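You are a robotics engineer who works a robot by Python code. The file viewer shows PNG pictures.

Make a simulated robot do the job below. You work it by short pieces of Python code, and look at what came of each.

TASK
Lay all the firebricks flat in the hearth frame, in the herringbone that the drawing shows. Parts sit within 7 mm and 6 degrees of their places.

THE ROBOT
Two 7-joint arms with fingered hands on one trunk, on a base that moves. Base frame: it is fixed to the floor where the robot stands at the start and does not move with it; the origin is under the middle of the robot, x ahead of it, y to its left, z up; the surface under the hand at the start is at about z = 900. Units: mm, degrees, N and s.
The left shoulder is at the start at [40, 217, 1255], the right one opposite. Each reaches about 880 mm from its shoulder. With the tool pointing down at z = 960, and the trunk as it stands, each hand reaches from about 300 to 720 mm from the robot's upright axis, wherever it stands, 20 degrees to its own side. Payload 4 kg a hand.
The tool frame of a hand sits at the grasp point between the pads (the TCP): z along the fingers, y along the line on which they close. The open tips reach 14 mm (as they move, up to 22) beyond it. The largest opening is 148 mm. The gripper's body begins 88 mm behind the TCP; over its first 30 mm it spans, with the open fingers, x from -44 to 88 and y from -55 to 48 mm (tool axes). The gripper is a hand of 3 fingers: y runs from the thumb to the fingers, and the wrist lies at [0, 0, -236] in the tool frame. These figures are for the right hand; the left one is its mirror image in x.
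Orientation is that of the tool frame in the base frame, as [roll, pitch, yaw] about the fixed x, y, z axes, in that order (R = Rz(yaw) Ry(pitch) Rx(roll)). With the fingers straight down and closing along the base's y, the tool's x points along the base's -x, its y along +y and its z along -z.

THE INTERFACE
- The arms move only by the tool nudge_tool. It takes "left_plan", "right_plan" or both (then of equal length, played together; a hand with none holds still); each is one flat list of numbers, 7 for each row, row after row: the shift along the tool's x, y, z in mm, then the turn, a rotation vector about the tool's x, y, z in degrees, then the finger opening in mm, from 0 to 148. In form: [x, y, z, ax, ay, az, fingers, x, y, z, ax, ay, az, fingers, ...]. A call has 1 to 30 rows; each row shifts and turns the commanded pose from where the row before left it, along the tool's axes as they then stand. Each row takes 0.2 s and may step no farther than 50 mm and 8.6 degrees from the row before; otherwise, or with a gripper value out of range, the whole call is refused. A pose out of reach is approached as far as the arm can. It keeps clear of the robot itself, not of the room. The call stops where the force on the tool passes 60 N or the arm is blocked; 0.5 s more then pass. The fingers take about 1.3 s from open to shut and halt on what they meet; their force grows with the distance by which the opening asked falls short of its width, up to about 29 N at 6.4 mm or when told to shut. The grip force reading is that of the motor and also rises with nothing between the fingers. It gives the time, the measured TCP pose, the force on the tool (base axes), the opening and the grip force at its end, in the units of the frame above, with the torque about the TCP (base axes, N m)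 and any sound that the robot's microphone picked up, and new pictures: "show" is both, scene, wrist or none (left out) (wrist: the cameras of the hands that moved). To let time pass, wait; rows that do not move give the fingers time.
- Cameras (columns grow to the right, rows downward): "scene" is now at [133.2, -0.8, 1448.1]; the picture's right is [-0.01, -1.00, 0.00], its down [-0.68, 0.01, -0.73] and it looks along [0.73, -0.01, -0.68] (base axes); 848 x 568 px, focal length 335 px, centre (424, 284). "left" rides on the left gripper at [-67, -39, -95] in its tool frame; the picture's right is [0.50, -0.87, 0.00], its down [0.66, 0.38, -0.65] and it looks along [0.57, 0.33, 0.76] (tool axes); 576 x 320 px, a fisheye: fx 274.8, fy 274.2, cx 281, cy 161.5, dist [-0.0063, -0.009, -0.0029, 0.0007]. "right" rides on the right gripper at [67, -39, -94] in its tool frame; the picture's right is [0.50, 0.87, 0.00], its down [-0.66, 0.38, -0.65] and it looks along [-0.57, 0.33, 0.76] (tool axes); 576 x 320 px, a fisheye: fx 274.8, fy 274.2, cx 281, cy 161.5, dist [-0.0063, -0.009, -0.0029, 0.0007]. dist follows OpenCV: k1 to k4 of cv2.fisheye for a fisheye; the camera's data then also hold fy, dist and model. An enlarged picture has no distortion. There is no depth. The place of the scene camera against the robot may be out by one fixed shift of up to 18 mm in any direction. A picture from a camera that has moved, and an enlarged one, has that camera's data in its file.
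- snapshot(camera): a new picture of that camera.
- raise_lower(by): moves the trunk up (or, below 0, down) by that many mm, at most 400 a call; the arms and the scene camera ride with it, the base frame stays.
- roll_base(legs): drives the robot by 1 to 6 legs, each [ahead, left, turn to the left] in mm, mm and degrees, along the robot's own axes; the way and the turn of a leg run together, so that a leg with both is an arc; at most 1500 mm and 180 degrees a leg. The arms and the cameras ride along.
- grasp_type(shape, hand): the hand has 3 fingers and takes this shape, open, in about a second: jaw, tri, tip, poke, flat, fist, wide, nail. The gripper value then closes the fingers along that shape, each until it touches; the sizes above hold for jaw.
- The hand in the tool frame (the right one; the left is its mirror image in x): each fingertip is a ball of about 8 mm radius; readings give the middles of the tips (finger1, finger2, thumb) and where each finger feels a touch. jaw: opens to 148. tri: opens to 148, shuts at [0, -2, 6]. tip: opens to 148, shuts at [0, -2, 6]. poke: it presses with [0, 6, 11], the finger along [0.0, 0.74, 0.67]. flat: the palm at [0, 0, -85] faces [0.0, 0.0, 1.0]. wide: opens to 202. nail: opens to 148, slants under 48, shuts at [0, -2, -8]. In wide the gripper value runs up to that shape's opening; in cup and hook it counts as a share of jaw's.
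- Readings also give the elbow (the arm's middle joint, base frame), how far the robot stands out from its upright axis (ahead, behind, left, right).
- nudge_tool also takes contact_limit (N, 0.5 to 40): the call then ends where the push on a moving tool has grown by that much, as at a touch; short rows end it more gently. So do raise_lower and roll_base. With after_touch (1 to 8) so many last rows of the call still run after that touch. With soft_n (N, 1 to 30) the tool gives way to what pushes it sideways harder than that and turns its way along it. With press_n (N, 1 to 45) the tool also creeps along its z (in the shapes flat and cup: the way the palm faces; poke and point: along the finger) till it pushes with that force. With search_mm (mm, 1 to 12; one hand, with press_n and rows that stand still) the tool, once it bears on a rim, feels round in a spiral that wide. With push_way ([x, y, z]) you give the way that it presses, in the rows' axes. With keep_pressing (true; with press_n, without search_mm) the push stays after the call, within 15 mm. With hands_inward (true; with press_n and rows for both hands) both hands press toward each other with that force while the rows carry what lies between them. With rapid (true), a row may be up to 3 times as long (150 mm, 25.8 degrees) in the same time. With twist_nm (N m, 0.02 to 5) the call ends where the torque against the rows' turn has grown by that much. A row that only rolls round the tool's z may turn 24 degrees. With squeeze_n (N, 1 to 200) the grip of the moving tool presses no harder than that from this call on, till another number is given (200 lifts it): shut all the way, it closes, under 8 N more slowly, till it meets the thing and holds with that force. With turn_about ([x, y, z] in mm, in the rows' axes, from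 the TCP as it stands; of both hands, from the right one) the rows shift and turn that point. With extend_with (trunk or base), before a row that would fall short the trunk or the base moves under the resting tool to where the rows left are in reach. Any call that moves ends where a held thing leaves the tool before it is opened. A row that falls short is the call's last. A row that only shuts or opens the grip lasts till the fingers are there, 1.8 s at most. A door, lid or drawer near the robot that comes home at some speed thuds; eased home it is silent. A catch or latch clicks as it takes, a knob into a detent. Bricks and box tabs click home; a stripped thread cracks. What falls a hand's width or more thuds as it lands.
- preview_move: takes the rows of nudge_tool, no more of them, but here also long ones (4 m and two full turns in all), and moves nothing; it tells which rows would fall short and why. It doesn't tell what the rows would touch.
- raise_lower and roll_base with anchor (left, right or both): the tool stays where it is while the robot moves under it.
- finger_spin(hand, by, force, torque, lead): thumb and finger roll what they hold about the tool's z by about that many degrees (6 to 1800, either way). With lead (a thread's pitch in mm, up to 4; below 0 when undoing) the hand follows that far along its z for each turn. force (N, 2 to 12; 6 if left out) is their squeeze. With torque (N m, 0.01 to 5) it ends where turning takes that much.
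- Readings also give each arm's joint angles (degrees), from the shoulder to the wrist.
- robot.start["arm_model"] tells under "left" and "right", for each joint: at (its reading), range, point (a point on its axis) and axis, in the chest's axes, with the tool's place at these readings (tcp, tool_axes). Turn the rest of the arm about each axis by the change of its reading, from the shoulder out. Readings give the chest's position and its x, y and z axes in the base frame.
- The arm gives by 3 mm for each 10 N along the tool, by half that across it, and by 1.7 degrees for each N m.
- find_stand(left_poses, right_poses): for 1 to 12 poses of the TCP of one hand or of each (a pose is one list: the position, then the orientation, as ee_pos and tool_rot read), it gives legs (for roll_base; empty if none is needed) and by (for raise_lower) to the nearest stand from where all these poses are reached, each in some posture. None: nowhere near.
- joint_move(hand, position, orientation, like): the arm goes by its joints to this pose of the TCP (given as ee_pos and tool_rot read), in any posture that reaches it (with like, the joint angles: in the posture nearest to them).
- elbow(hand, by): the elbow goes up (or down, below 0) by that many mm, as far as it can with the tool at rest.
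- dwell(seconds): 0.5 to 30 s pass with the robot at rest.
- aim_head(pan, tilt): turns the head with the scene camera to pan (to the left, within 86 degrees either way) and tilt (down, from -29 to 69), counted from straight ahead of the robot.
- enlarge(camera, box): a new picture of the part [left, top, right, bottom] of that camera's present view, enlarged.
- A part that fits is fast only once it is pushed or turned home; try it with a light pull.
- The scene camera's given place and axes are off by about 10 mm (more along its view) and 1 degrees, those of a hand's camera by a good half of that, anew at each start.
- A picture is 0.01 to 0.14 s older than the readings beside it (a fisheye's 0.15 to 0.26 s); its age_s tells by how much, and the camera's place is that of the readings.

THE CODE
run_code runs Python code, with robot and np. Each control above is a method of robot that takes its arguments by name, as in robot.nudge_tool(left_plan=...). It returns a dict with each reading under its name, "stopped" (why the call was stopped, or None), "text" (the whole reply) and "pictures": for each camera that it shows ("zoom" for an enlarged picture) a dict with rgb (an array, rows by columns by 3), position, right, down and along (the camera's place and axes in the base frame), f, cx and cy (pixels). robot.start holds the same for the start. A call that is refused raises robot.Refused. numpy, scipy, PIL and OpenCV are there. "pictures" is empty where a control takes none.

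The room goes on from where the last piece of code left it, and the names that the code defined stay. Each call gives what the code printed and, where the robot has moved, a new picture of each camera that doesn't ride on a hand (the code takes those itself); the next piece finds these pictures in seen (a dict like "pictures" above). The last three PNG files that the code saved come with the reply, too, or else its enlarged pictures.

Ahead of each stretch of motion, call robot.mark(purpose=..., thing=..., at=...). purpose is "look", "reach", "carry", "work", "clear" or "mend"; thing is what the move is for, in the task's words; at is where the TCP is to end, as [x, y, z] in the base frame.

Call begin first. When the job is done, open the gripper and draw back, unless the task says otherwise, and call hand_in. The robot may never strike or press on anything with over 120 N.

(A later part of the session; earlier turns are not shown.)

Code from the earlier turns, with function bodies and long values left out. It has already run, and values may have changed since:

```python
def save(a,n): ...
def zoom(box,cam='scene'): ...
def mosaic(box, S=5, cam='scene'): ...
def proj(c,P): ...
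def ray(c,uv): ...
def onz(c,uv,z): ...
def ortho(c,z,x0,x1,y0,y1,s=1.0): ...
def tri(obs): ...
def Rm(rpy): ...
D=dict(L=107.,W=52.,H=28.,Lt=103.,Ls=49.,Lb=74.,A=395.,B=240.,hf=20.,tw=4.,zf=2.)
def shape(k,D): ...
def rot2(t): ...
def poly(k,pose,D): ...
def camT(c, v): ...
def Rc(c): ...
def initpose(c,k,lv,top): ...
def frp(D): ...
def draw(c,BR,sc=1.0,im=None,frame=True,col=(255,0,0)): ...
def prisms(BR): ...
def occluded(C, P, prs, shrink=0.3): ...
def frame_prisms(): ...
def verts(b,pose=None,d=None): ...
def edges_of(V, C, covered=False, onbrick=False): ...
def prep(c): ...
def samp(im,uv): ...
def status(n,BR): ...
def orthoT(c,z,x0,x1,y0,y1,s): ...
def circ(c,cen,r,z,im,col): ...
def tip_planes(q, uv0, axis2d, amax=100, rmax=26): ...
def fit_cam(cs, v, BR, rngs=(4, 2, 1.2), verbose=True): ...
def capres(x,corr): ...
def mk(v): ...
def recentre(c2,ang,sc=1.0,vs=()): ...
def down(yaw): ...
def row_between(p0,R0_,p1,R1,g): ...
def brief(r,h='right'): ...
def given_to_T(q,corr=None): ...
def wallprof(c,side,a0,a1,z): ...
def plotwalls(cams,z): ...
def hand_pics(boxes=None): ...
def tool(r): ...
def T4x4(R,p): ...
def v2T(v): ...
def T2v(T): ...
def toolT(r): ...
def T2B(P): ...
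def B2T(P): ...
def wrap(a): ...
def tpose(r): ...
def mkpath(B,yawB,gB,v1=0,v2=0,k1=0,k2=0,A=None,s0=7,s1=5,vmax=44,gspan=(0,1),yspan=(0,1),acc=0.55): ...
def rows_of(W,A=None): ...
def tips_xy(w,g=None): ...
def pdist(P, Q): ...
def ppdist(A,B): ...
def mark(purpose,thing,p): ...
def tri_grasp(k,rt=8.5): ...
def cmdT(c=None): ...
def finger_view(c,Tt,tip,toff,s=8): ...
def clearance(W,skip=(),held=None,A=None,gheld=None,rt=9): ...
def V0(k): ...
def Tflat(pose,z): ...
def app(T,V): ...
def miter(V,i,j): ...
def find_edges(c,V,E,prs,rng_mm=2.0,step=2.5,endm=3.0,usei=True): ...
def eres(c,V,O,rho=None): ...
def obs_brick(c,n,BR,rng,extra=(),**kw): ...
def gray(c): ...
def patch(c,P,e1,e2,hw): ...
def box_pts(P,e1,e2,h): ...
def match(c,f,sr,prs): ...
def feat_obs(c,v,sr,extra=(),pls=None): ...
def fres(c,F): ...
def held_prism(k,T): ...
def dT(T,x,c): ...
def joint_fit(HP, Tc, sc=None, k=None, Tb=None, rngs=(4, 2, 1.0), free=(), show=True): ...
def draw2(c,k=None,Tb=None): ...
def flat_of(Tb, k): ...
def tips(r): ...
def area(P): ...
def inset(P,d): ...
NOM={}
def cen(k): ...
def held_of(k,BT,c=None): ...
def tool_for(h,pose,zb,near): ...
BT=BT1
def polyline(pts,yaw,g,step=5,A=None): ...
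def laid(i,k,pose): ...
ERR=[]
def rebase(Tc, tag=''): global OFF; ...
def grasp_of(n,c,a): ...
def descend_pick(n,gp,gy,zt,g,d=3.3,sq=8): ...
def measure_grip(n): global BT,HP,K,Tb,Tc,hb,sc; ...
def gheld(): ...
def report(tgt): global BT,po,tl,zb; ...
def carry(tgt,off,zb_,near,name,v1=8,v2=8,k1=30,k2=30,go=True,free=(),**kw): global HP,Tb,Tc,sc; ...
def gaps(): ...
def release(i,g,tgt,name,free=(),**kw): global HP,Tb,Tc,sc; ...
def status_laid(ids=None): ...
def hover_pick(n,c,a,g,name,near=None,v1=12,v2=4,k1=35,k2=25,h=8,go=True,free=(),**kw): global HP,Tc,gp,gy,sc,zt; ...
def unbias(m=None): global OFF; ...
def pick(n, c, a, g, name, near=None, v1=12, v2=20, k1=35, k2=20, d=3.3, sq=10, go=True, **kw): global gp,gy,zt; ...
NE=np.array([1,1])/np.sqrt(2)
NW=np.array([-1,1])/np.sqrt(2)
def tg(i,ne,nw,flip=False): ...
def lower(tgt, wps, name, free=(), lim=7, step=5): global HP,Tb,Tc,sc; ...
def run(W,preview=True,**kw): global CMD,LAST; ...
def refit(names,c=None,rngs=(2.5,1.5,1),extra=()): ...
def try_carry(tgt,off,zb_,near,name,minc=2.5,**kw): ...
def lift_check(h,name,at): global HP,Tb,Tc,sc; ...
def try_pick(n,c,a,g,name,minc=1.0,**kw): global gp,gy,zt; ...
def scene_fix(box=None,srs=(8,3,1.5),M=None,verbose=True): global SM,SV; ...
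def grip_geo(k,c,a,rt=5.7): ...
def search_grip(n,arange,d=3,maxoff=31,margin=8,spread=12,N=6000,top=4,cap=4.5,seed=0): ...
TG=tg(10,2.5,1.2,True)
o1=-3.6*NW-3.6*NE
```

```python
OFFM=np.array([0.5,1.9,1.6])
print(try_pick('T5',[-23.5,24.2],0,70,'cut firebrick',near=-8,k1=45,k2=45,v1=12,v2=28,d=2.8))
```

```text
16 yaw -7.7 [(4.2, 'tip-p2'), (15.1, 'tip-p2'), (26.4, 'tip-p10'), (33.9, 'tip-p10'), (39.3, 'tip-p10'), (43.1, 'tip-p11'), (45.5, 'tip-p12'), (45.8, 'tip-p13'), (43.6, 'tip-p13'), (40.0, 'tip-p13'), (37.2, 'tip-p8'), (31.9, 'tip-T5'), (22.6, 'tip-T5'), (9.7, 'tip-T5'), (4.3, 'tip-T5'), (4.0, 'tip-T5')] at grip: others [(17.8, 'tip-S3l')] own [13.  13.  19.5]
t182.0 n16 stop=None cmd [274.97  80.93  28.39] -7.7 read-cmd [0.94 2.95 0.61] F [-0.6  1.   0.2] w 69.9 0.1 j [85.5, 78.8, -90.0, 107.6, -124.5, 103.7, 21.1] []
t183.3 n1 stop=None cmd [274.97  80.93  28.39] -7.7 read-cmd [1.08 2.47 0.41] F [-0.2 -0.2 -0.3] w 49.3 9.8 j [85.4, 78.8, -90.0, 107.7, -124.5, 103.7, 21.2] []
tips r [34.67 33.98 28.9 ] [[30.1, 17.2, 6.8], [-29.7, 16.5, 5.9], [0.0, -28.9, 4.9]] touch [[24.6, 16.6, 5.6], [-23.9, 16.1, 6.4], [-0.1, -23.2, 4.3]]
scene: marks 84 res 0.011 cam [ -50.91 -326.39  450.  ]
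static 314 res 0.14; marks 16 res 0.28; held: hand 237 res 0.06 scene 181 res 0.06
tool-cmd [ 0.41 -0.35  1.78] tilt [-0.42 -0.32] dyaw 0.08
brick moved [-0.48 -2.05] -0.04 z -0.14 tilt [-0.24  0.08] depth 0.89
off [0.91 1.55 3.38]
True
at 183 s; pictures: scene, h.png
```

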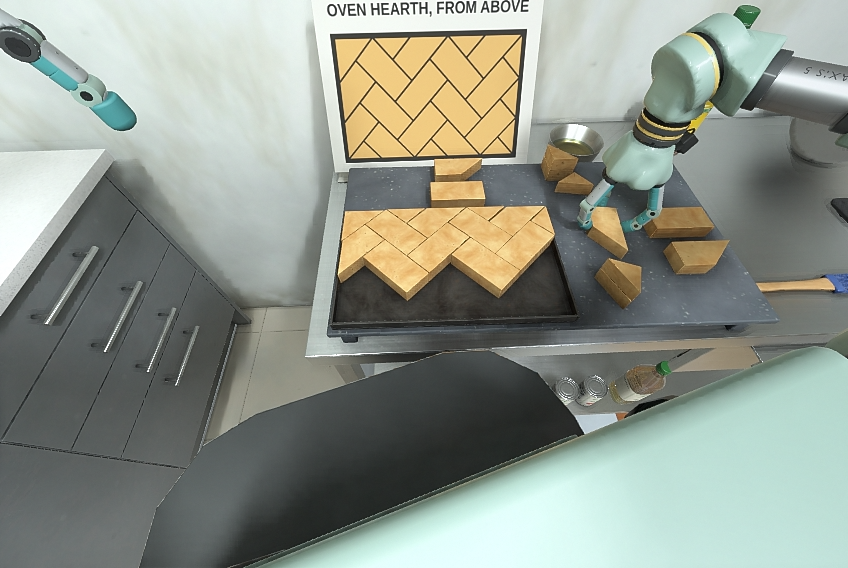

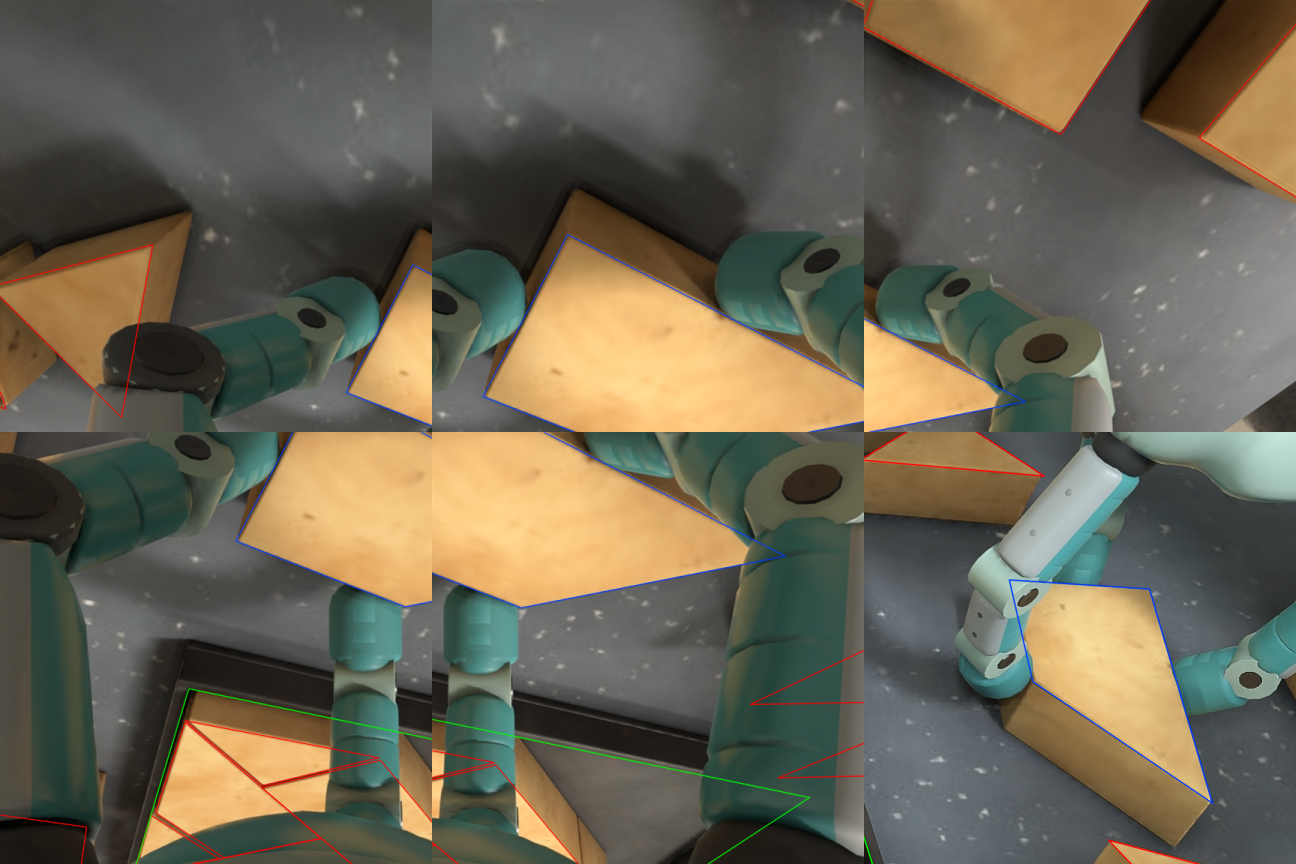

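```python
refit(['p10','p9']);status_laid([10,9])
TG=tg(15,3.1,1.5);o1=-3.2*NW-2.6*NE
P,y=tool_for(held_of(K,BT),TG+np.r_[o1,0],35,-45);print(P,y)
lift_check(10,'cut firebrick',P)
print([(e['tag'],e['p'].round(0).tolist(),e['off'].round(1).tolist()) for e in ERR if e['tag']=='pick'])
```

```text
p10 267 res 0.11 moved [0.16 0.03] -0.01
p9 190 res 0.06 moved [-0.04 -0.02] 0.04
   p9 off [1.26 1.41] -0.48
   p10 off [1.2  2.37] -0.07
[-137.75  -34.87   65.4 ] -44.87841617465233
t184.4 n2 stop=None cmd [275.39  80.58  40.17] -7.7 read-cmd [-0.17  3.51 -1.87] F [ 0.4  0.  -2.3] w 49.8 9.8 j [86.7, 78.8, -89.6, 107.8, -124.8, 105.8, 20.2] []
tips r [34.67 33.98 28.9 ] [[30.1, 17.2, 6.8], [-29.7, 16.5, 5.9], [0.0, -28.9, 4.9]] touch [[25.0, 18.0, 5.8], [-24.2, 15.9, 6.0], [0.3, -23.3, 5.8]]
scene: marks 88 res 0.01 cam [ -50.8  -326.46  450.02]
static 350 res 0.13; marks 15 res 0.33; held: hand 205 res 0.06 scene 182 res 0.07
tool-cmd [-0.65  0.51 -0.8 ] tilt [-0.39 -0.3 ] dyaw 0.08
brick-target [-0.95 -0.86] -0.11 bottom 9.44 tilt [-0.54 -0.92] slip [ 0.08 -0.69 -0.39] tcp z 39.37
off [0.26 2.06 2.58]
top in tool z 4.83
[('pick', [-123.0, 218.0, 52.0], [0.4, -0.7, -0.6]), ('pick', [136.0, 170.0, 54.0], [-1.2, 0.8, 0.4]), ('pick', [136.0, 170.0, 54.0], [-1.1, 1.0, 0.3]), ('pick', [46.0, 156.0, 53.0], [1.3, 1.7, -0.2]), ('pick', [-123.0, 220.0, 30.0], [0.8, 0.4, 1.7]), ('pick', [121.0, 185.0, 28.0], [0.5, 0.7, 1.4]), ('pick', [439.0, 178.0, 53.0], [0.6, 0.5, 1.4]), ('pick', [-117.0, 154.0, 29.0], [0.4, 1.8, 2.4]), ('pick', [327.0, 180.0, 54.0], [0.8, 3.6, 2.0]), ('pick', [327.0, 180.0, 54.0], [0.6, 3.4, 1.8]), ('pick', [251.0, 177.0, 52.0], [1.3, 1.0, 0.3]), ('pick', [325.0, 176.0, 29.0], [-0.7, 1.6, 0.8]), ('pick', [438.0, 183.0, 28.0], [1.2, 1.6, 1.0]), ('pick', [418.0, 74.0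, 55.0], [-0.6, 3.3, 3.0]), ('pick', [275.0, 81.0, 30.0], [0.9, 1.5, 3.4])]
at 184 s; pictures: scene, h.png
```

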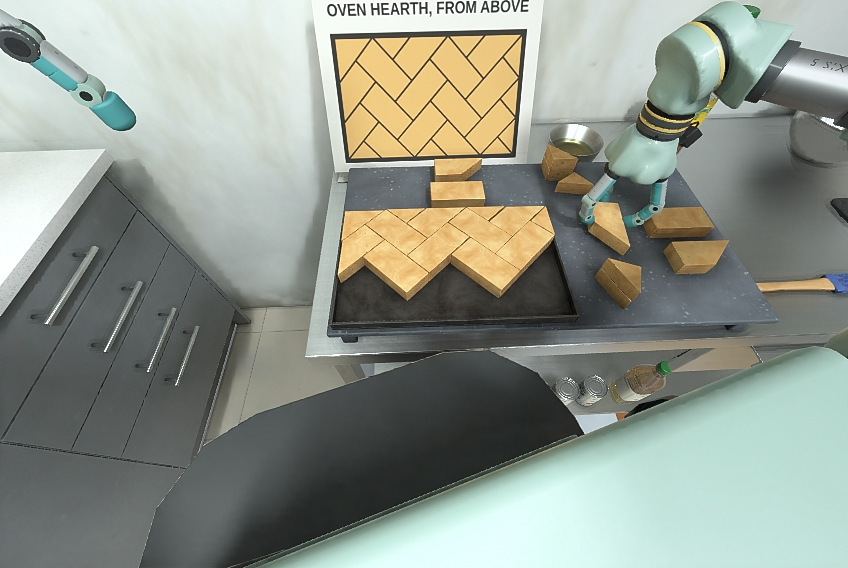

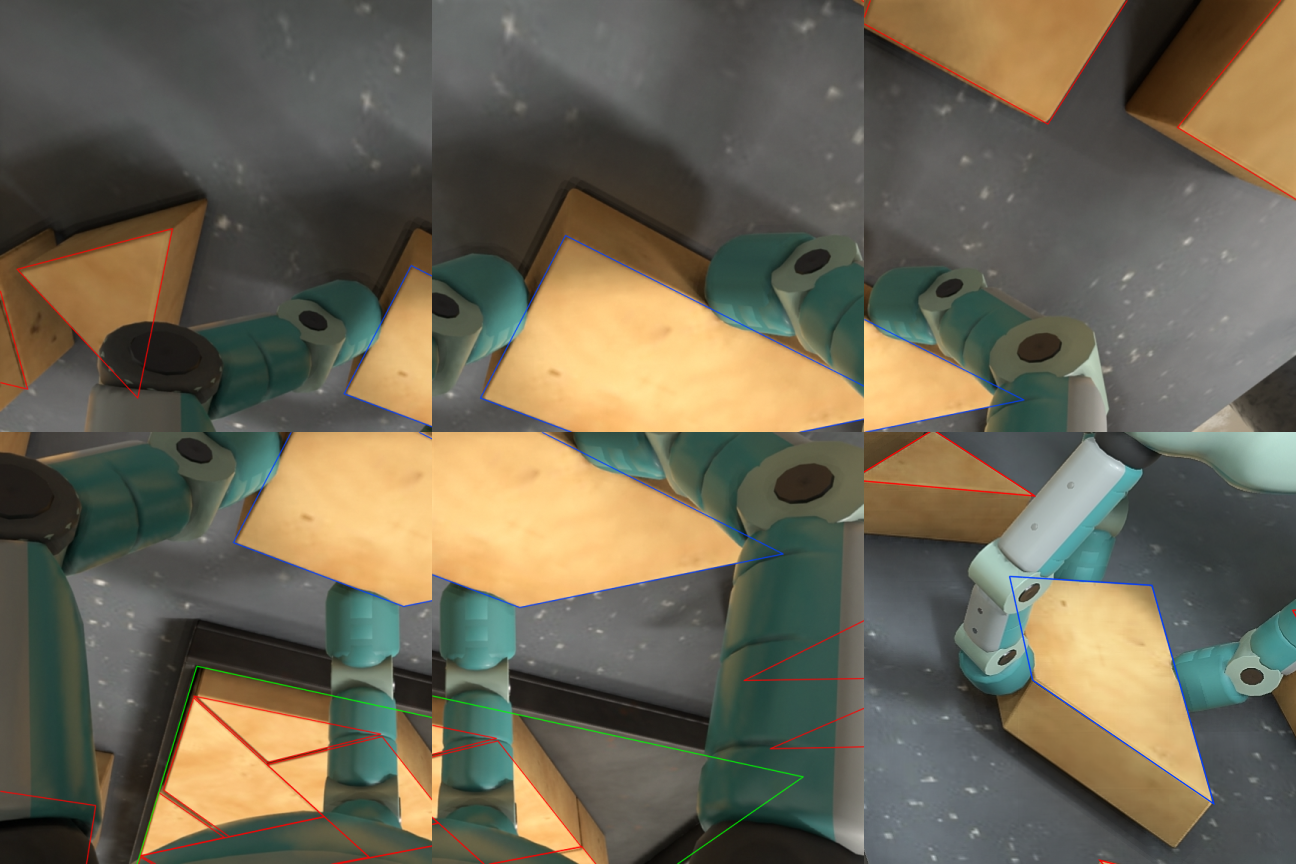

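```python
unbias(np.array([1.0,1.2,3.3]))
print(try_carry(TG,o1,34.5,-45,'cut firebrick',v1=26,v2=8,k1=40,k2=35,free=['p10','p9'],s0=12))
```

```text
15 yaw -44.8 [(37.0, 'tip-S3l'), (46.6, 'brick-S4u'), (27.5, 'brick-S4u'), (19.2, 'brick-S4u'), (32.0, 'brick-p13'), (35.4, 'brick-p13'), (37.3, 'brick-p12'), (38.1, 'brick-p11'), (37.1, 'brick-p10'), (34.9, 'brick-p10'), (31.7, 'brick-p10'), (27.6, 'brick-p10'), (22.3, 'brick-p10'), (13.9, 'brick-p10'), (6.3, 'brick-p10')]
t188.9 n15 stop=None cmd [-138.31  -35.29   64.52] -44.8 read-cmd [ 1.32  1.76 -2.12] F [-0.2 -0.5 -2.4] w 49.4 10.2 j [83.0, 19.2, -81.0, 113.2, -135.7, 122.3, 112.7] []
tips r [33.32 33.14 28.9 ] [[30.1, 14.3, 5.9], [-29.7, 14.7, 6.1], [0.0, -28.9, 4.9]] touch [[25.6, 14.7, 5.9], [-24.2, 15.0, 5.1], [0.2, -23.5, 5.4]]
scene: marks 58 res 0.012 cam [ -53.72 -325.97  452.65]
static 312 res 0.03; marks 1 res 0.12; held: hand 161 res 0.05 scene 185 res 0.12
tool-cmd [-0.3   0.99 -1.19] tilt [0.28 0.08] dyaw 0.15
brick-target [ 0.64 -2.51] 0.58 bottom 32.88 tilt [ 0.22 -0.37] slip [-0.15 -0.69  0.37] tcp z 63.33
off [0.7  2.19 2.11]
gaps {'p9': 2.0, 'p10': 1.96, 'L': 2.41, 'F': 2.32}
   p9 off [1.28 1.29] -0.47
   p10 off [0.89 2.54] 0.04
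True
at 189 s; pictures: scene, h.png
```

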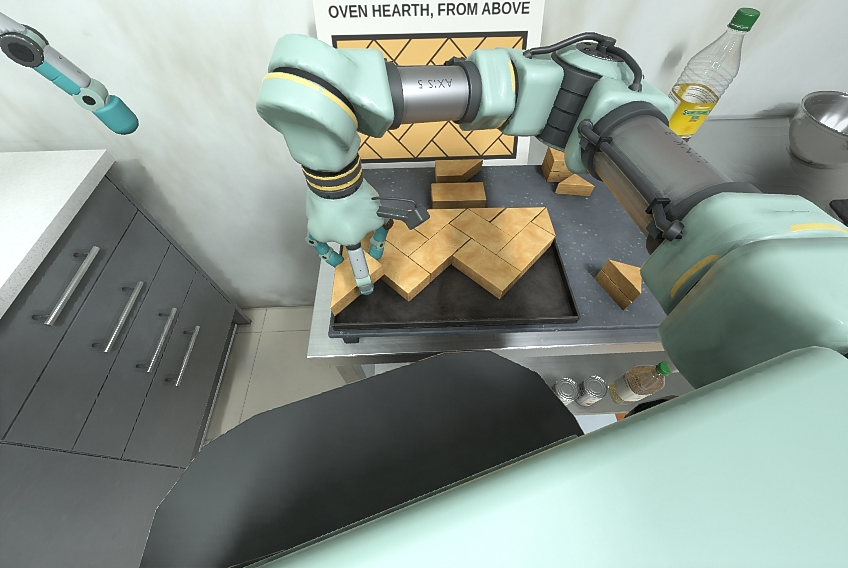

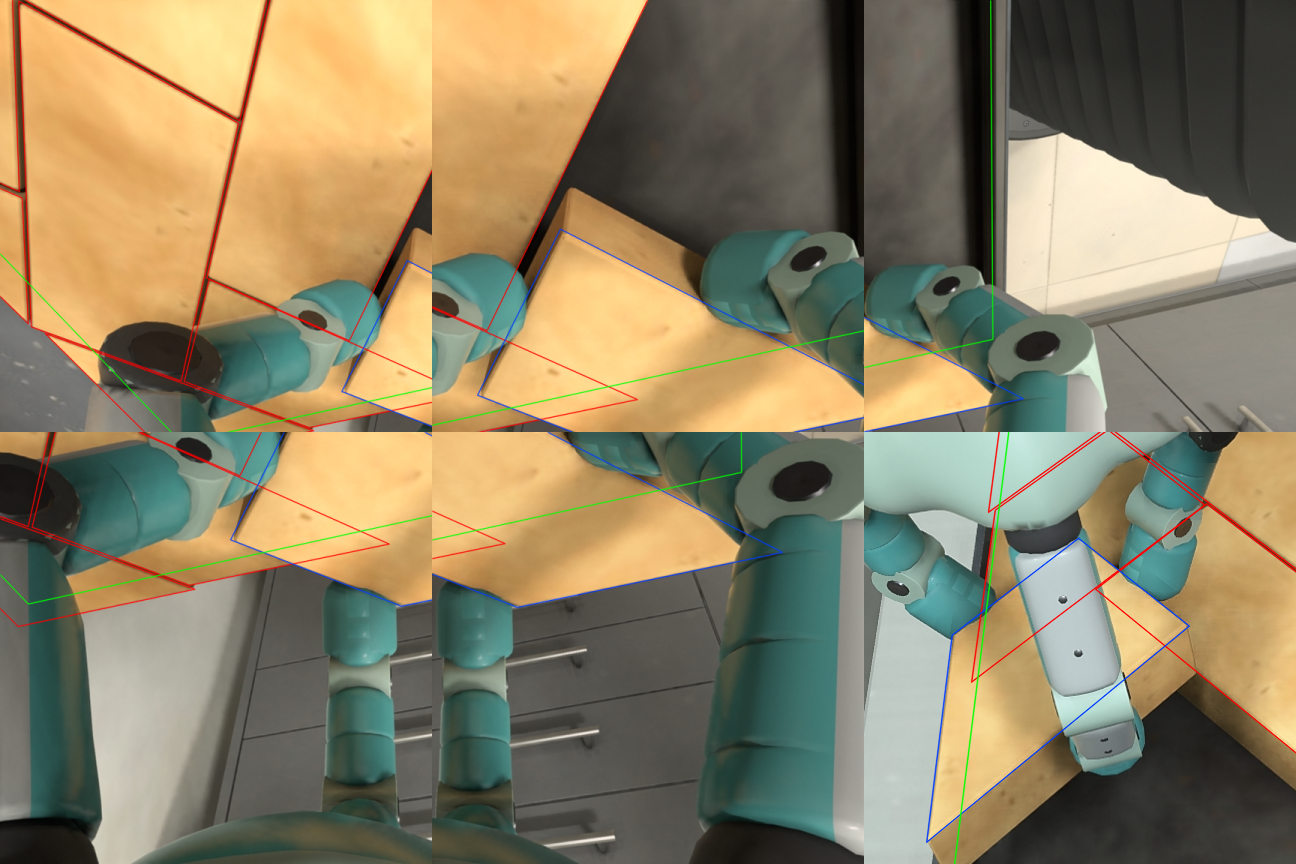

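```python
o1=np.array([0.6,-2.7])
lower(TG,[(o1,62),(o1,55),([0.5,-1.6],48.5),([0.1,1.0],47.7)],'cut firebrick',free=['p10','p9'],lim=8)
```

```text
t190.6 n6 stop=None cmd [-139.03  -30.88   47.7 ] -45.4 read-cmd [ 0.19  0.34 -0.4 ] F [ 0.1  0.3 -2.6] w 49.8 10.7 j [81.5, 19.3, -82.0, 112.5, -136.9, 121.1, 112.9] []
tips r [34.09 33.55 28.9 ] [[30.0, 16.2, 5.0], [-30.3, 14.4, 5.3], [0.0, -28.9, 4.9]] touch [[24.0, 16.1, 6.1], [-24.9, 15.1, 4.3], [-0.5, -23.1, 5.0]]
scene: marks 55 res 0.017 cam [ -54.01 -325.86  452.77]
static 206 res 0.05; marks 1 res 0.10; held: hand 135 res 0.04 scene 189 res 0.12
tool-cmd [ 0.07 -0.49  1.17] tilt [ 0.19 -0.07] dyaw 0.14
brick-target [-0.47  0.57] -0.76 bottom 18.48 tilt [0.18 0.12] slip [-0.49  0.32 -0.02] tcp z 48.87
off [0.77 1.7  3.28]
gaps {'p9': 0.21, 'p10': 0.41, 'L': 0.66}
   p9 off [1.1  1.84] -0.49
   p10 off [0.91 2.51] 0.01
at 191 s; pictures: scene, h.png
```

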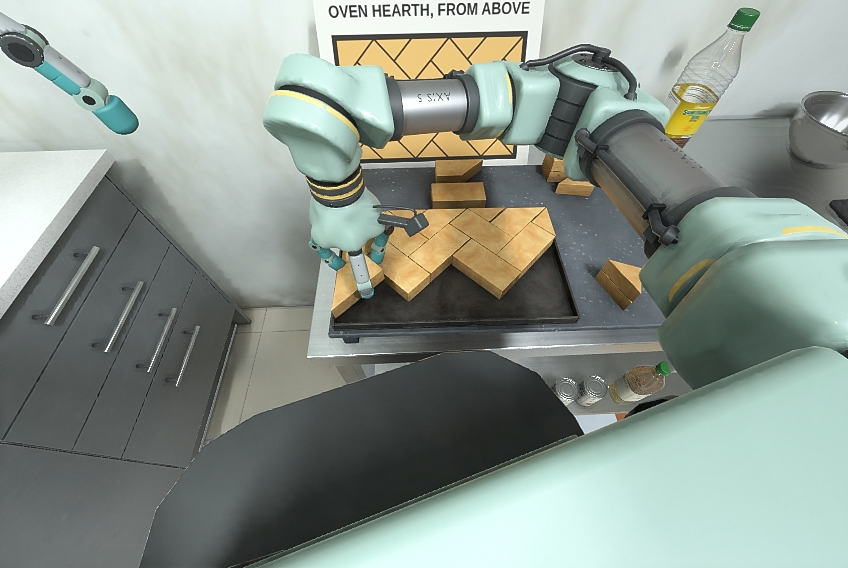

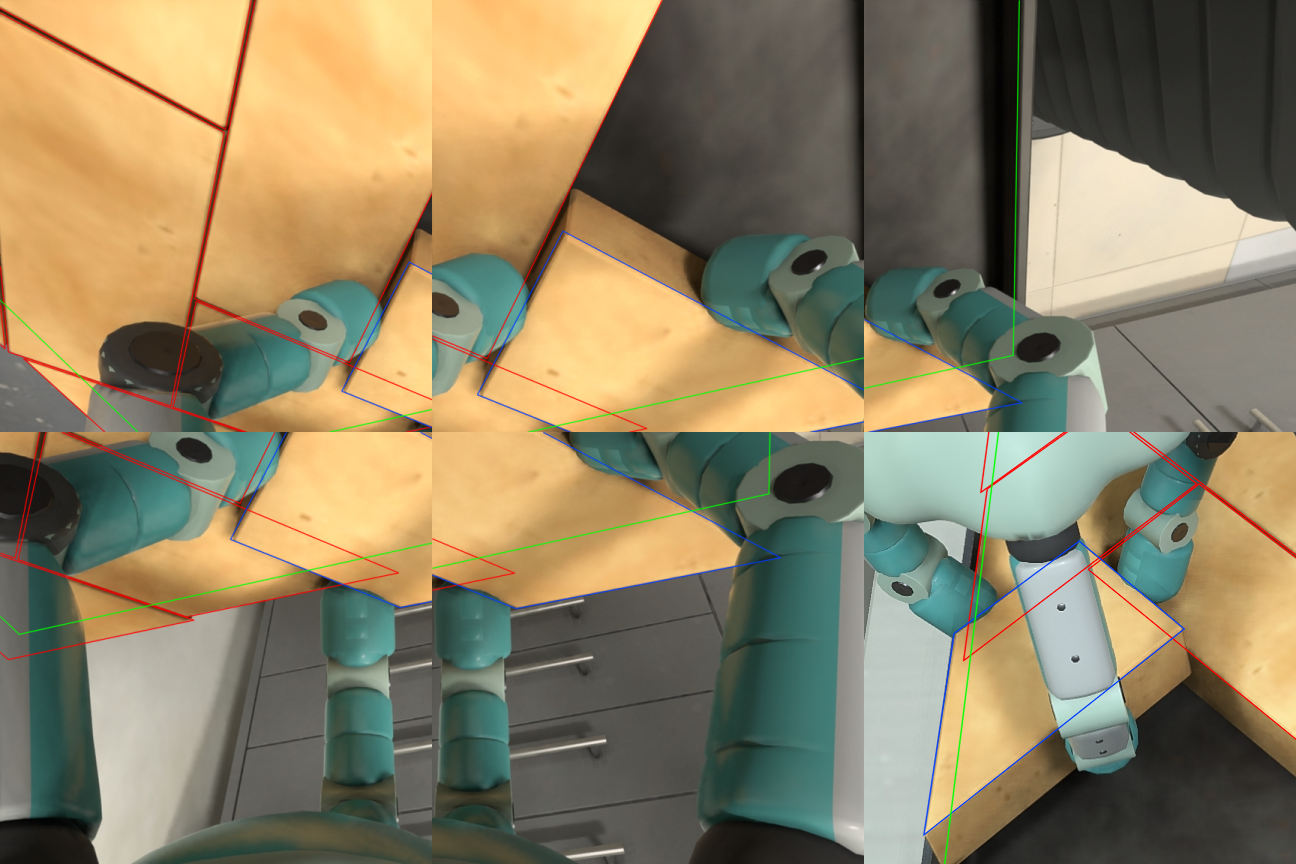

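```python
lower(TG,[([0.3,0.3],47.2)],'cut firebrick',free=['p10','p9'],lim=8)
```

```text
t191.5 n1 stop=None cmd [-138.35  -31.52   47.2 ] -44.6 read-cmd [-1.02  1.03 -2.3 ] F [ 0.   0.  -2.1] w 49.6 9.8 j [81.5, 19.2, -82.2, 112.4, -137.0, 120.9, 112.5] []
tips r [33.63 32.65 28.9 ] [[30.0, 15.2, 5.9], [-29.1, 14.8, 4.8], [0.0, -28.9, 4.9]] touch [[25.4, 15.0, 5.3], [-24.3, 15.7, 4.7], [0.8, -23.6, 4.8]]
scene: marks 53 res 0.014 cam [ -53.84 -326.    452.67]
static 208 res 0.03; marks 1 res 0.08; held: hand 130 res 0.04 scene 181 res 0.10
tool-cmd [-0.8   0.33 -0.31] tilt [ 0.3  -0.02] dyaw -0.05
brick-target [0.05 0.25] 0.88 bottom 16.6 tilt [ 0.11 -0.01] slip [ 0.67 -0.03 -0.13] tcp z 46.89
off [-0.03  2.03  2.97]
gaps {'p9': -0.24, 'p10': 0.32, 'L': 1.76, 'F': 4.95}
   p9 off [1.13 1.63] -0.36
   p10 off [0.98 2.46] 0.05
at 192 s; pictures: scene, h.png
```

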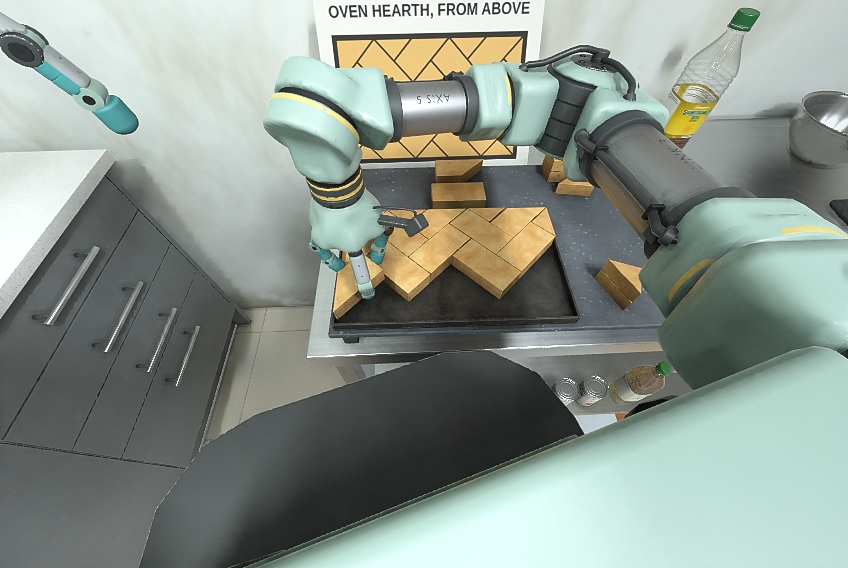

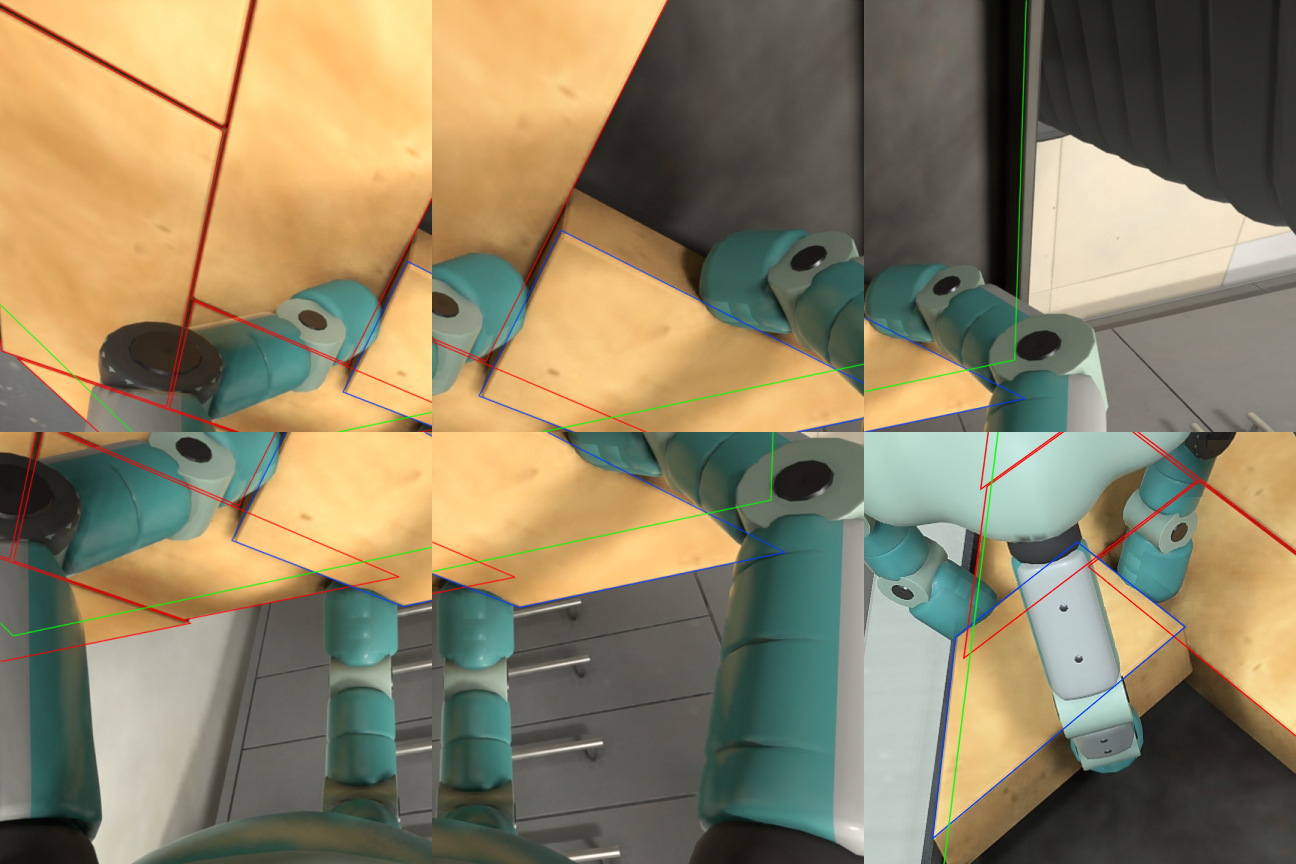

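```python
release(15,62,TG,'cut firebrick',free=['p10','p9'])
```

```text
t192.6 n1 stop=None cmd [-139.15  -31.19   46.89] -44.6 read-cmd [ 1.2   0.82 -1.39] F [-1.   0.4 -0.1] w 62.4 0.1 j [81.5, 19.4, -82.1, 112.5, -136.9, 120.9, 112.5] []
tips r [37.52 37.56 38.3 ] [[32.3, 19.1, 5.2], [-32.4, 19.0, 5.8], [0.4, -38.3, 4.2]] touch None
scene: marks 54 res 0.011 cam [ -53.81 -326.17  452.7 ]
static 247 res 0.06; marks 0; held: hand 122 res 0.02 scene 171 res 0.08
tool-cmd [ 0.36 -0.12  0.58] tilt [ 0.31 -0.03] dyaw -0.06
fell 13.0 shift [-0.15  0.22] -0.42 z 3.64 tilt [0.97 0.35]
off [0.33 1.91 3.55]
   p9 off [1.13 1.74] -0.39
   p10 off [1.1  2.41] -0.11
   p15 off [1.02 3.72] 0.45
at 193 s; pictures: scene, h.png
```

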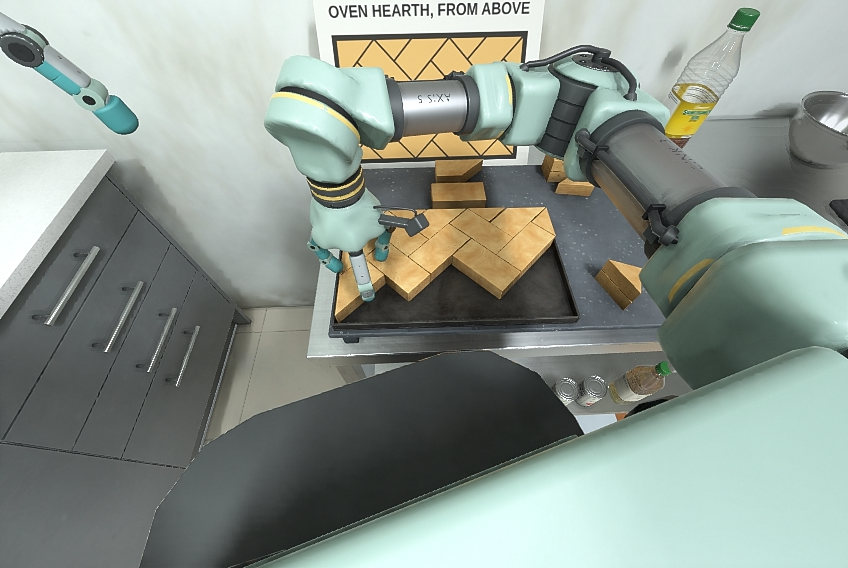

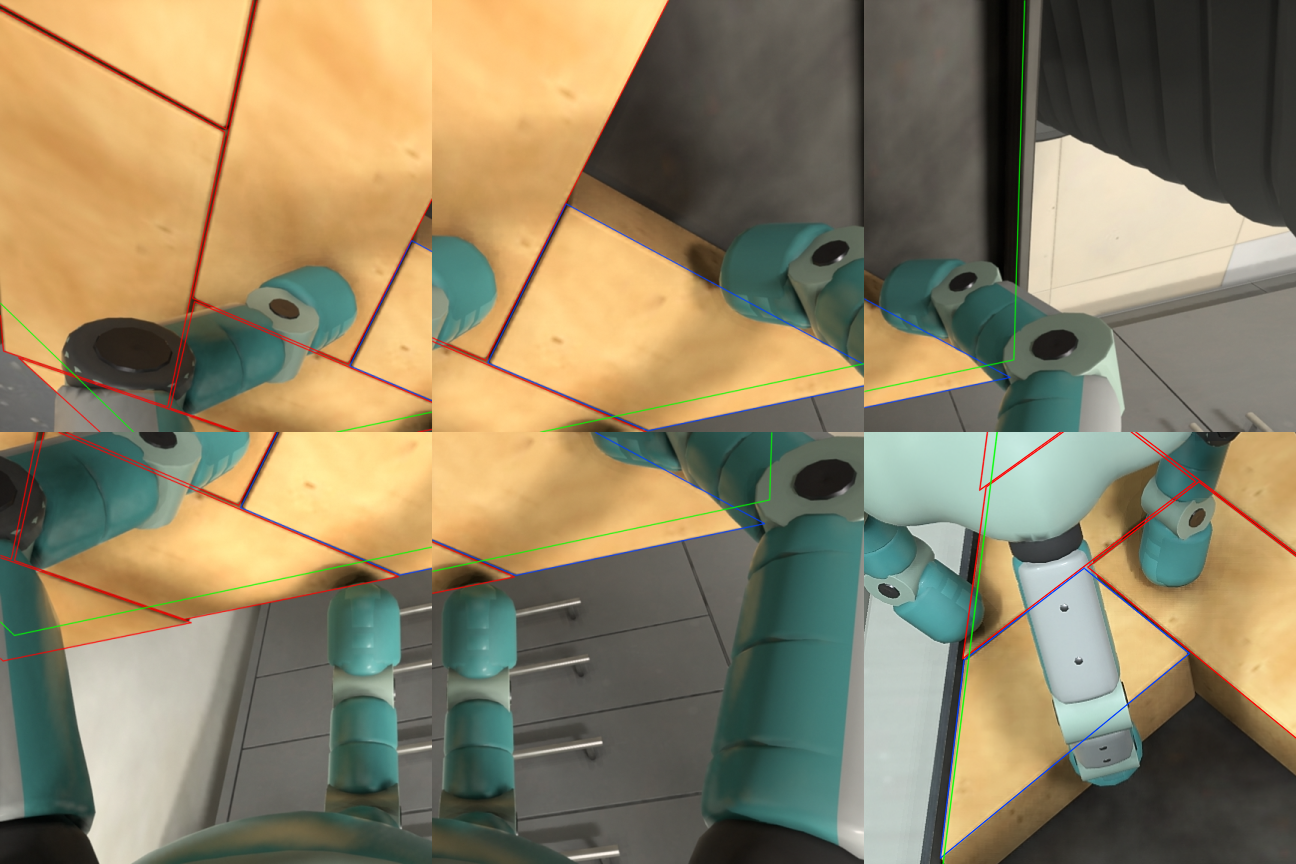

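```python
OFFM=np.array([0.2,2.4,2.6])
print(try_pick('F4l',[-15.7,0],60,76,'full firebrick',near=-30,k1=50,k2=55,v1=12,v2=28,d=2.8))
```

```text
TOO NEAR [(5.5, 'tip-p10'), (16.2, 'tip-p10'), (27.1, 'tip-p10'), (34.4, 'tip-p10'), (40.1, 'tip-p10'), (44.7, 'tip-p10'), (48.2, 'tip-p11'), (50.7, 'tip-p11'), (52.0, 'tip-p12'), (52.3, 'tip-p13'), (39.5, 'tip-S4u'), (38.3, 'tip-S4u'), (51.9, 'tip-S4u'), (47.4, 'tip-F4l'), (39.9, 'tip-T4'), (33.4, 'tip-T4'), (23.0, 'tip-F4l'), (9.3, 'tip-F4l'), (3.8, 'tip-F4l'), (0.8, 'tip-T4')]
False
at 193 s; pictures: none, as the robot has not moved
```

```python
print(try_pick('F4l',[-16.3,1.0],60,73,'full firebrick',near=-30,k1=45,k2=50,v1=12,v2=28,d=2.7))
```

```text
20 yaw -29.8 [(5.5, 'tip-p10'), (15.9, 'tip-p10'), (26.1, 'tip-p10'), (32.6, 'tip-p10'), (37.6, 'tip-p10'), (41.8, 'tip-p10'), (45.0, 'tip-p11'), (47.1, 'tip-p11'), (48.4, 'tip-p12'), (48.6, 'tip-p13'), (38.0, 'tip-S4u'), (36.6, 'tip-S4u'), (51.1, 'tip-S4u'), (45.5, 'tip-F4l'), (38.2, 'tip-F4l'), (32.7, 'tip-F4l'), (22.6, 'tip-F4l'), (8.7, 'tip-F4l'), (2.9, 'tip-F4l'), (2.6, 'tip-F4l')] at grip: others [(2.8, 'tip-T4')] own [13.3 11.6 15.3]
t197.9 n20 stop=None cmd [388.01  73.05  28.49] -29.8 read-cmd [ 3.4   2.54 -1.19] F [ 0.4 -0.3 -0.1] w 72.5 0.1 j [81.8, 88.7, -87.7, 97.7, -122.5, 101.3, 24.7] []
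t199.3 n1 stop=None cmd [388.01  73.05  28.49] -29.8 read-cmd [ 3.08  2.55 -1.59] F [-0.5 -0.3  0.2] w 55.6 9.9 j [81.8, 88.6, -87.8, 97.8, -122.5, 101.2, 24.8] []
tips r [34.59 38.11 33.8 ] [[29.6, 17.9, 5.6], [-32.8, 19.4, 5.7], [0.1, -33.8, 6.2]] touch [[28.6, 13.0, 5.8], [-27.2, 15.7, 4.9], [2.6, -29.2, 5.9]]
scene: marks 84 res 0.01 cam [ -50.52 -326.65  452.69]
static 231 res 0.10; marks 16 res 0.21; held: hand 266 res 0.03 scene 164 res 0.10
tool-cmd [ 1.74 -0.27 -0.71] tilt [-0.08 -0.19] dyaw -0.03
brick moved [ 1.45 -0.14] -0.27 z -0.36 tilt [0.11 0.53] depth 3.05
off [1.94 2.13 1.89]
True
at 199 s; pictures: scene, h.png
```

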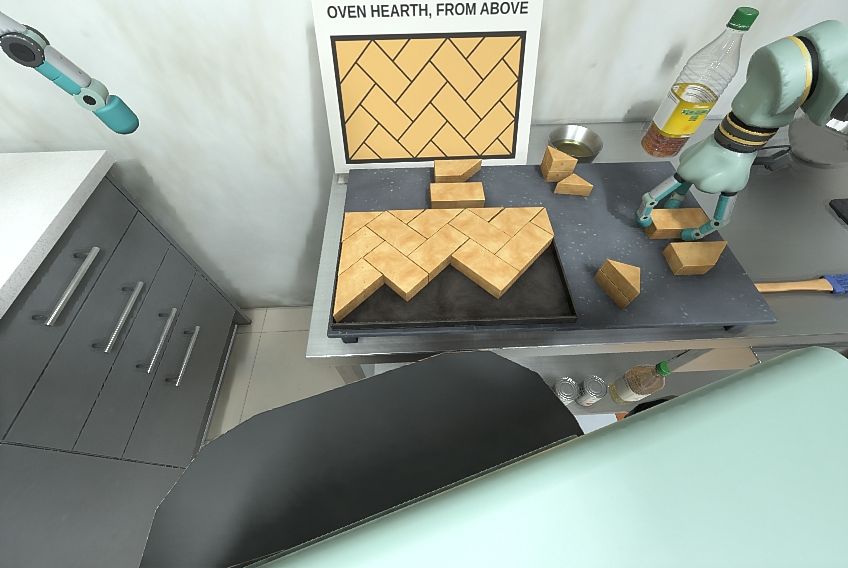

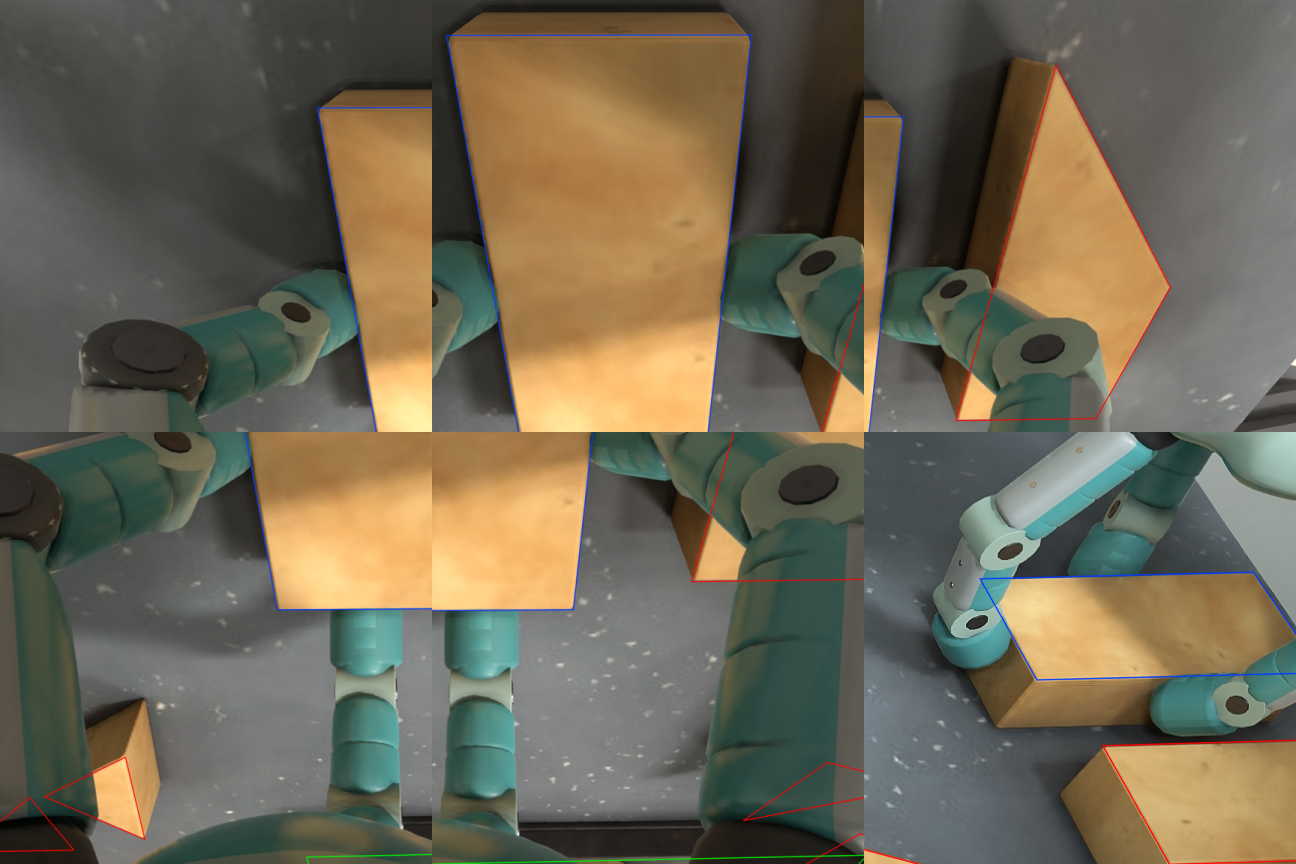

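```python
refit(['p10','p11','p12','p15']);status_laid([10,11,12,15])
TG=tg(18,3.1,2.1,True);o1=np.array([0,-4.4])
unbias(np.array([1.0,1.4,3.6]))
print(try_carry(TG,o1,34.5,15,'full firebrick',v1=30,v2=8,k1=62,k2=50,free=['p10','p11','p12']))
```

```text
p10 230 res 0.09 moved [ 0.05 -0.06] 0.12
p11 209 res 0.12 moved [0.05 0.11] -0.13
p12 241 res 0.14 moved [-0.01 -0.  ] -0.0
p15 221 res 0.07 moved [ 0.26 -0.32] -0.19
   p11 off [0.6  1.74] -0.19
   p12 off [0.63 2.04] -0.07
   p10 off [1.15 2.35] 0.01
   p15 off [1.29 3.4 ] 0.26
17 yaw 15.2 [(10.8, 'tip-T4'), (17.7, 'tip-T4'), (28.9, 'brick-T4'), (34.3, 'brick-T4'), (39.4, 'brick-T4'), (45.0, 'brick-T4'), (35.8, 'brick-S4u'), (35.7, 'brick-S4u'), (38.3, 'brick-S4u'), (45.4, 'brick-S4u'), (46.5, 'brick-p12'), (42.8, 'brick-p12'), (37.9, 'brick-p12'), (31.7, 'brick-p12'), (23.6, 'brick-p12'), (13.3, 'brick-p10'), (6.2, 'brick-p10')]
t204.0 n17 stop=None cmd [-28.83 -64.58  62.62] 15.2 read-cmd [ 0.    2.87 -2.62] F [-0.4 -0.7 -2.7] w 54.7 10.1 j [85.7, 36.1, -83.9, 133.4, -129.0, 116.4, 59.9] []
tips r [35.56 36.52 33.8 ] [[30.9, 17.6, 6.0], [-31.6, 18.3, 4.9], [0.1, -33.8, 6.2]] touch [[28.6, 11.6, 5.6], [-26.9, 16.4, 5.6], [3.7, -30.0, 6.4]]
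scene: marks 60 res 0.011 cam [ -52.87 -326.1   449.25]
static 324 res 0.09; marks 0; held: hand 207 res 0.05 scene 127 res 0.09
tool-cmd [-1.62  1.69 -0.31] tilt [-0.29 -0.04] dyaw 0.18
brick-target [-1.19 -1.25] 0.98 bottom 33.33 tilt [1.57 1.03] slip [ 0.9  -1.24  0.79] tcp z 62.31
off [-0.62  3.09  3.29]
gaps {'p11': -0.52, 'p12': 1.55, 'p10': 0.11, 'F': 3.24}
   p11 off [0.86 2.01] -0.01
   p12 off [0.38 2.09] -0.21
   p10 off [1.28 2.13] 0.02
True
at 204 s; pictures: scene, h.png
```

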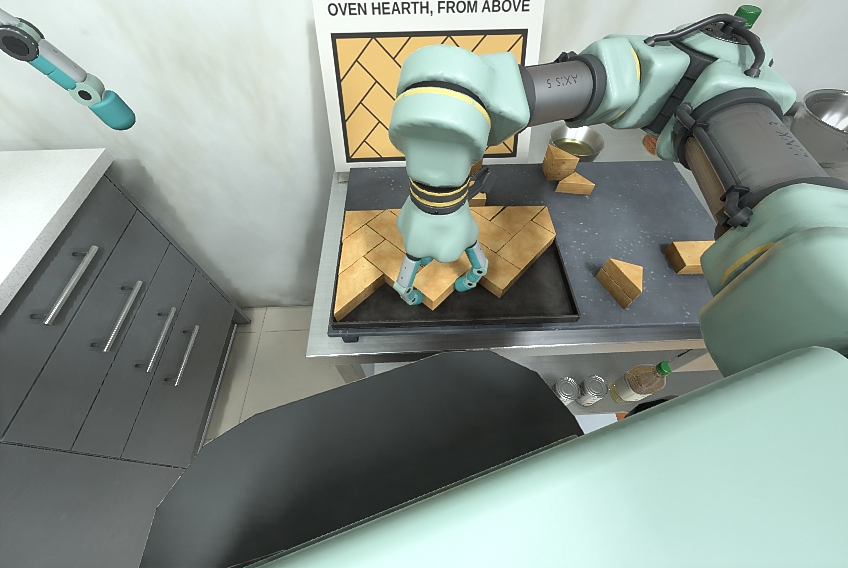

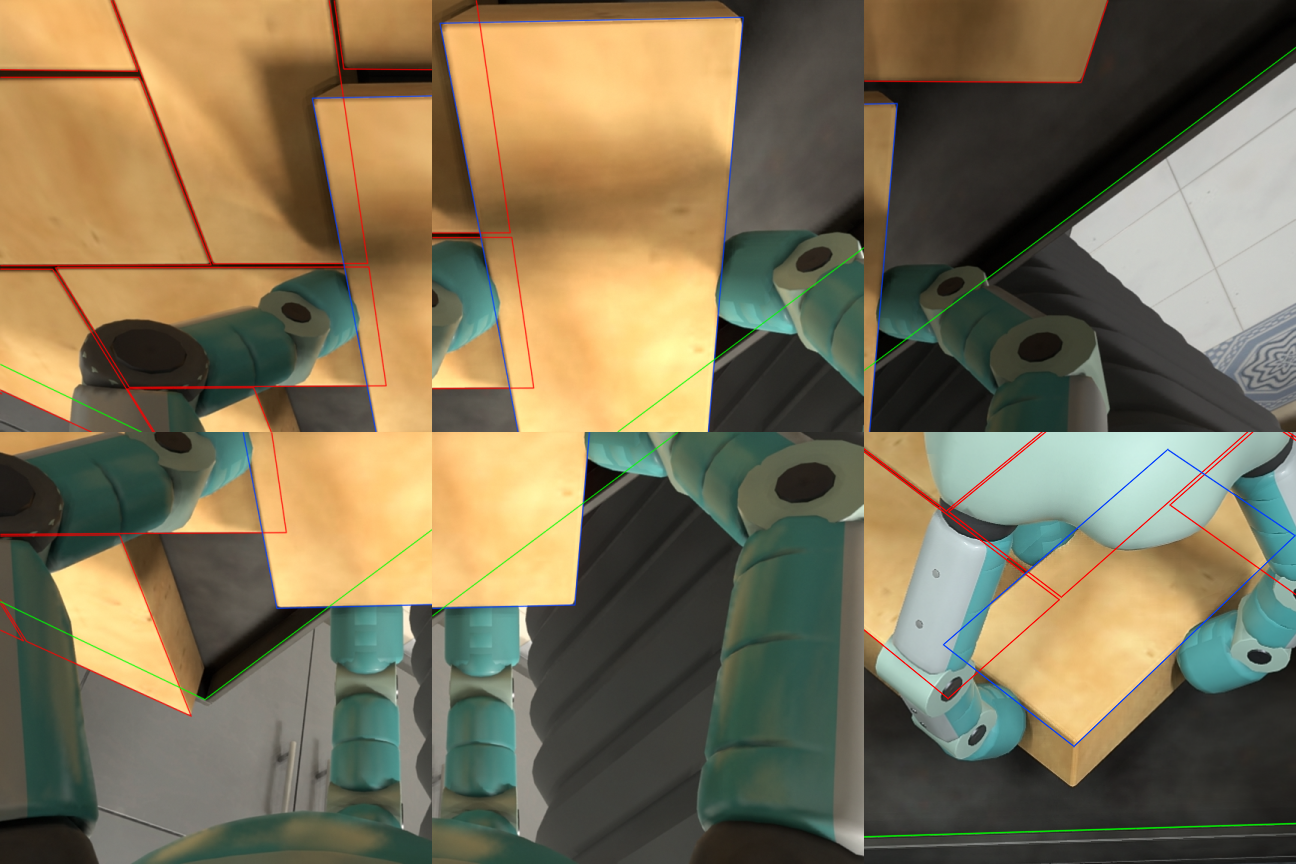

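```python
o1=np.array([0.6,-4.2])
lower(TG,[(o1,62),(o1,55),(o1*0.55,48.5),([0,0.7],47.5)],'full firebrick',free=['p10','p11','p12'],lim=8)
```

```text
t205.6 n6 stop=None cmd [-29.46 -60.72  47.5 ] 14.3 read-cmd [ 3.06 -0.03  0.5 ] F [-1.3 -1.5 -0.8] w 54.1 9.5 j [83.9, 36.6, -84.9, 133.5, -130.8, 115.3, 60.8] []
tips r [34.41 36.99 33.8 ] [[29.8, 17.2, 6.2], [-32.2, 18.2, 5.7], [0.1, -33.8, 6.2]] touch [[27.7, 12.6, 6.0], [-27.0, 15.4, 6.0], [2.7, -29.4, 6.2]]
scene: marks 65 res 0.012 cam [ -52.87 -326.16  449.26]
static 256 res 0.09; marks 0; held: hand 199 res 0.06 scene 119 res 0.10
tool-cmd [ 1.51 -2.36  2.27] tilt [-0.04 -0.53] dyaw 0.31
brick-target [ 1.56 -1.51] -0.33 bottom 20.69 tilt [0.82 0.76] slip [ 0.08 -0.26  0.04] tcp z 49.77
off [0.89 0.73 5.56]
gaps {'p11': 3.03, 'p12': 0.25, 'p10': 1.95, 'F': 3.38}
   p11 off [0.49 2.48] 0.0
   p12 off [0.53 2.28] 0.04
   p10 off [1.3 2.1] -0.06
at 206 s; pictures: scene, h.png
```

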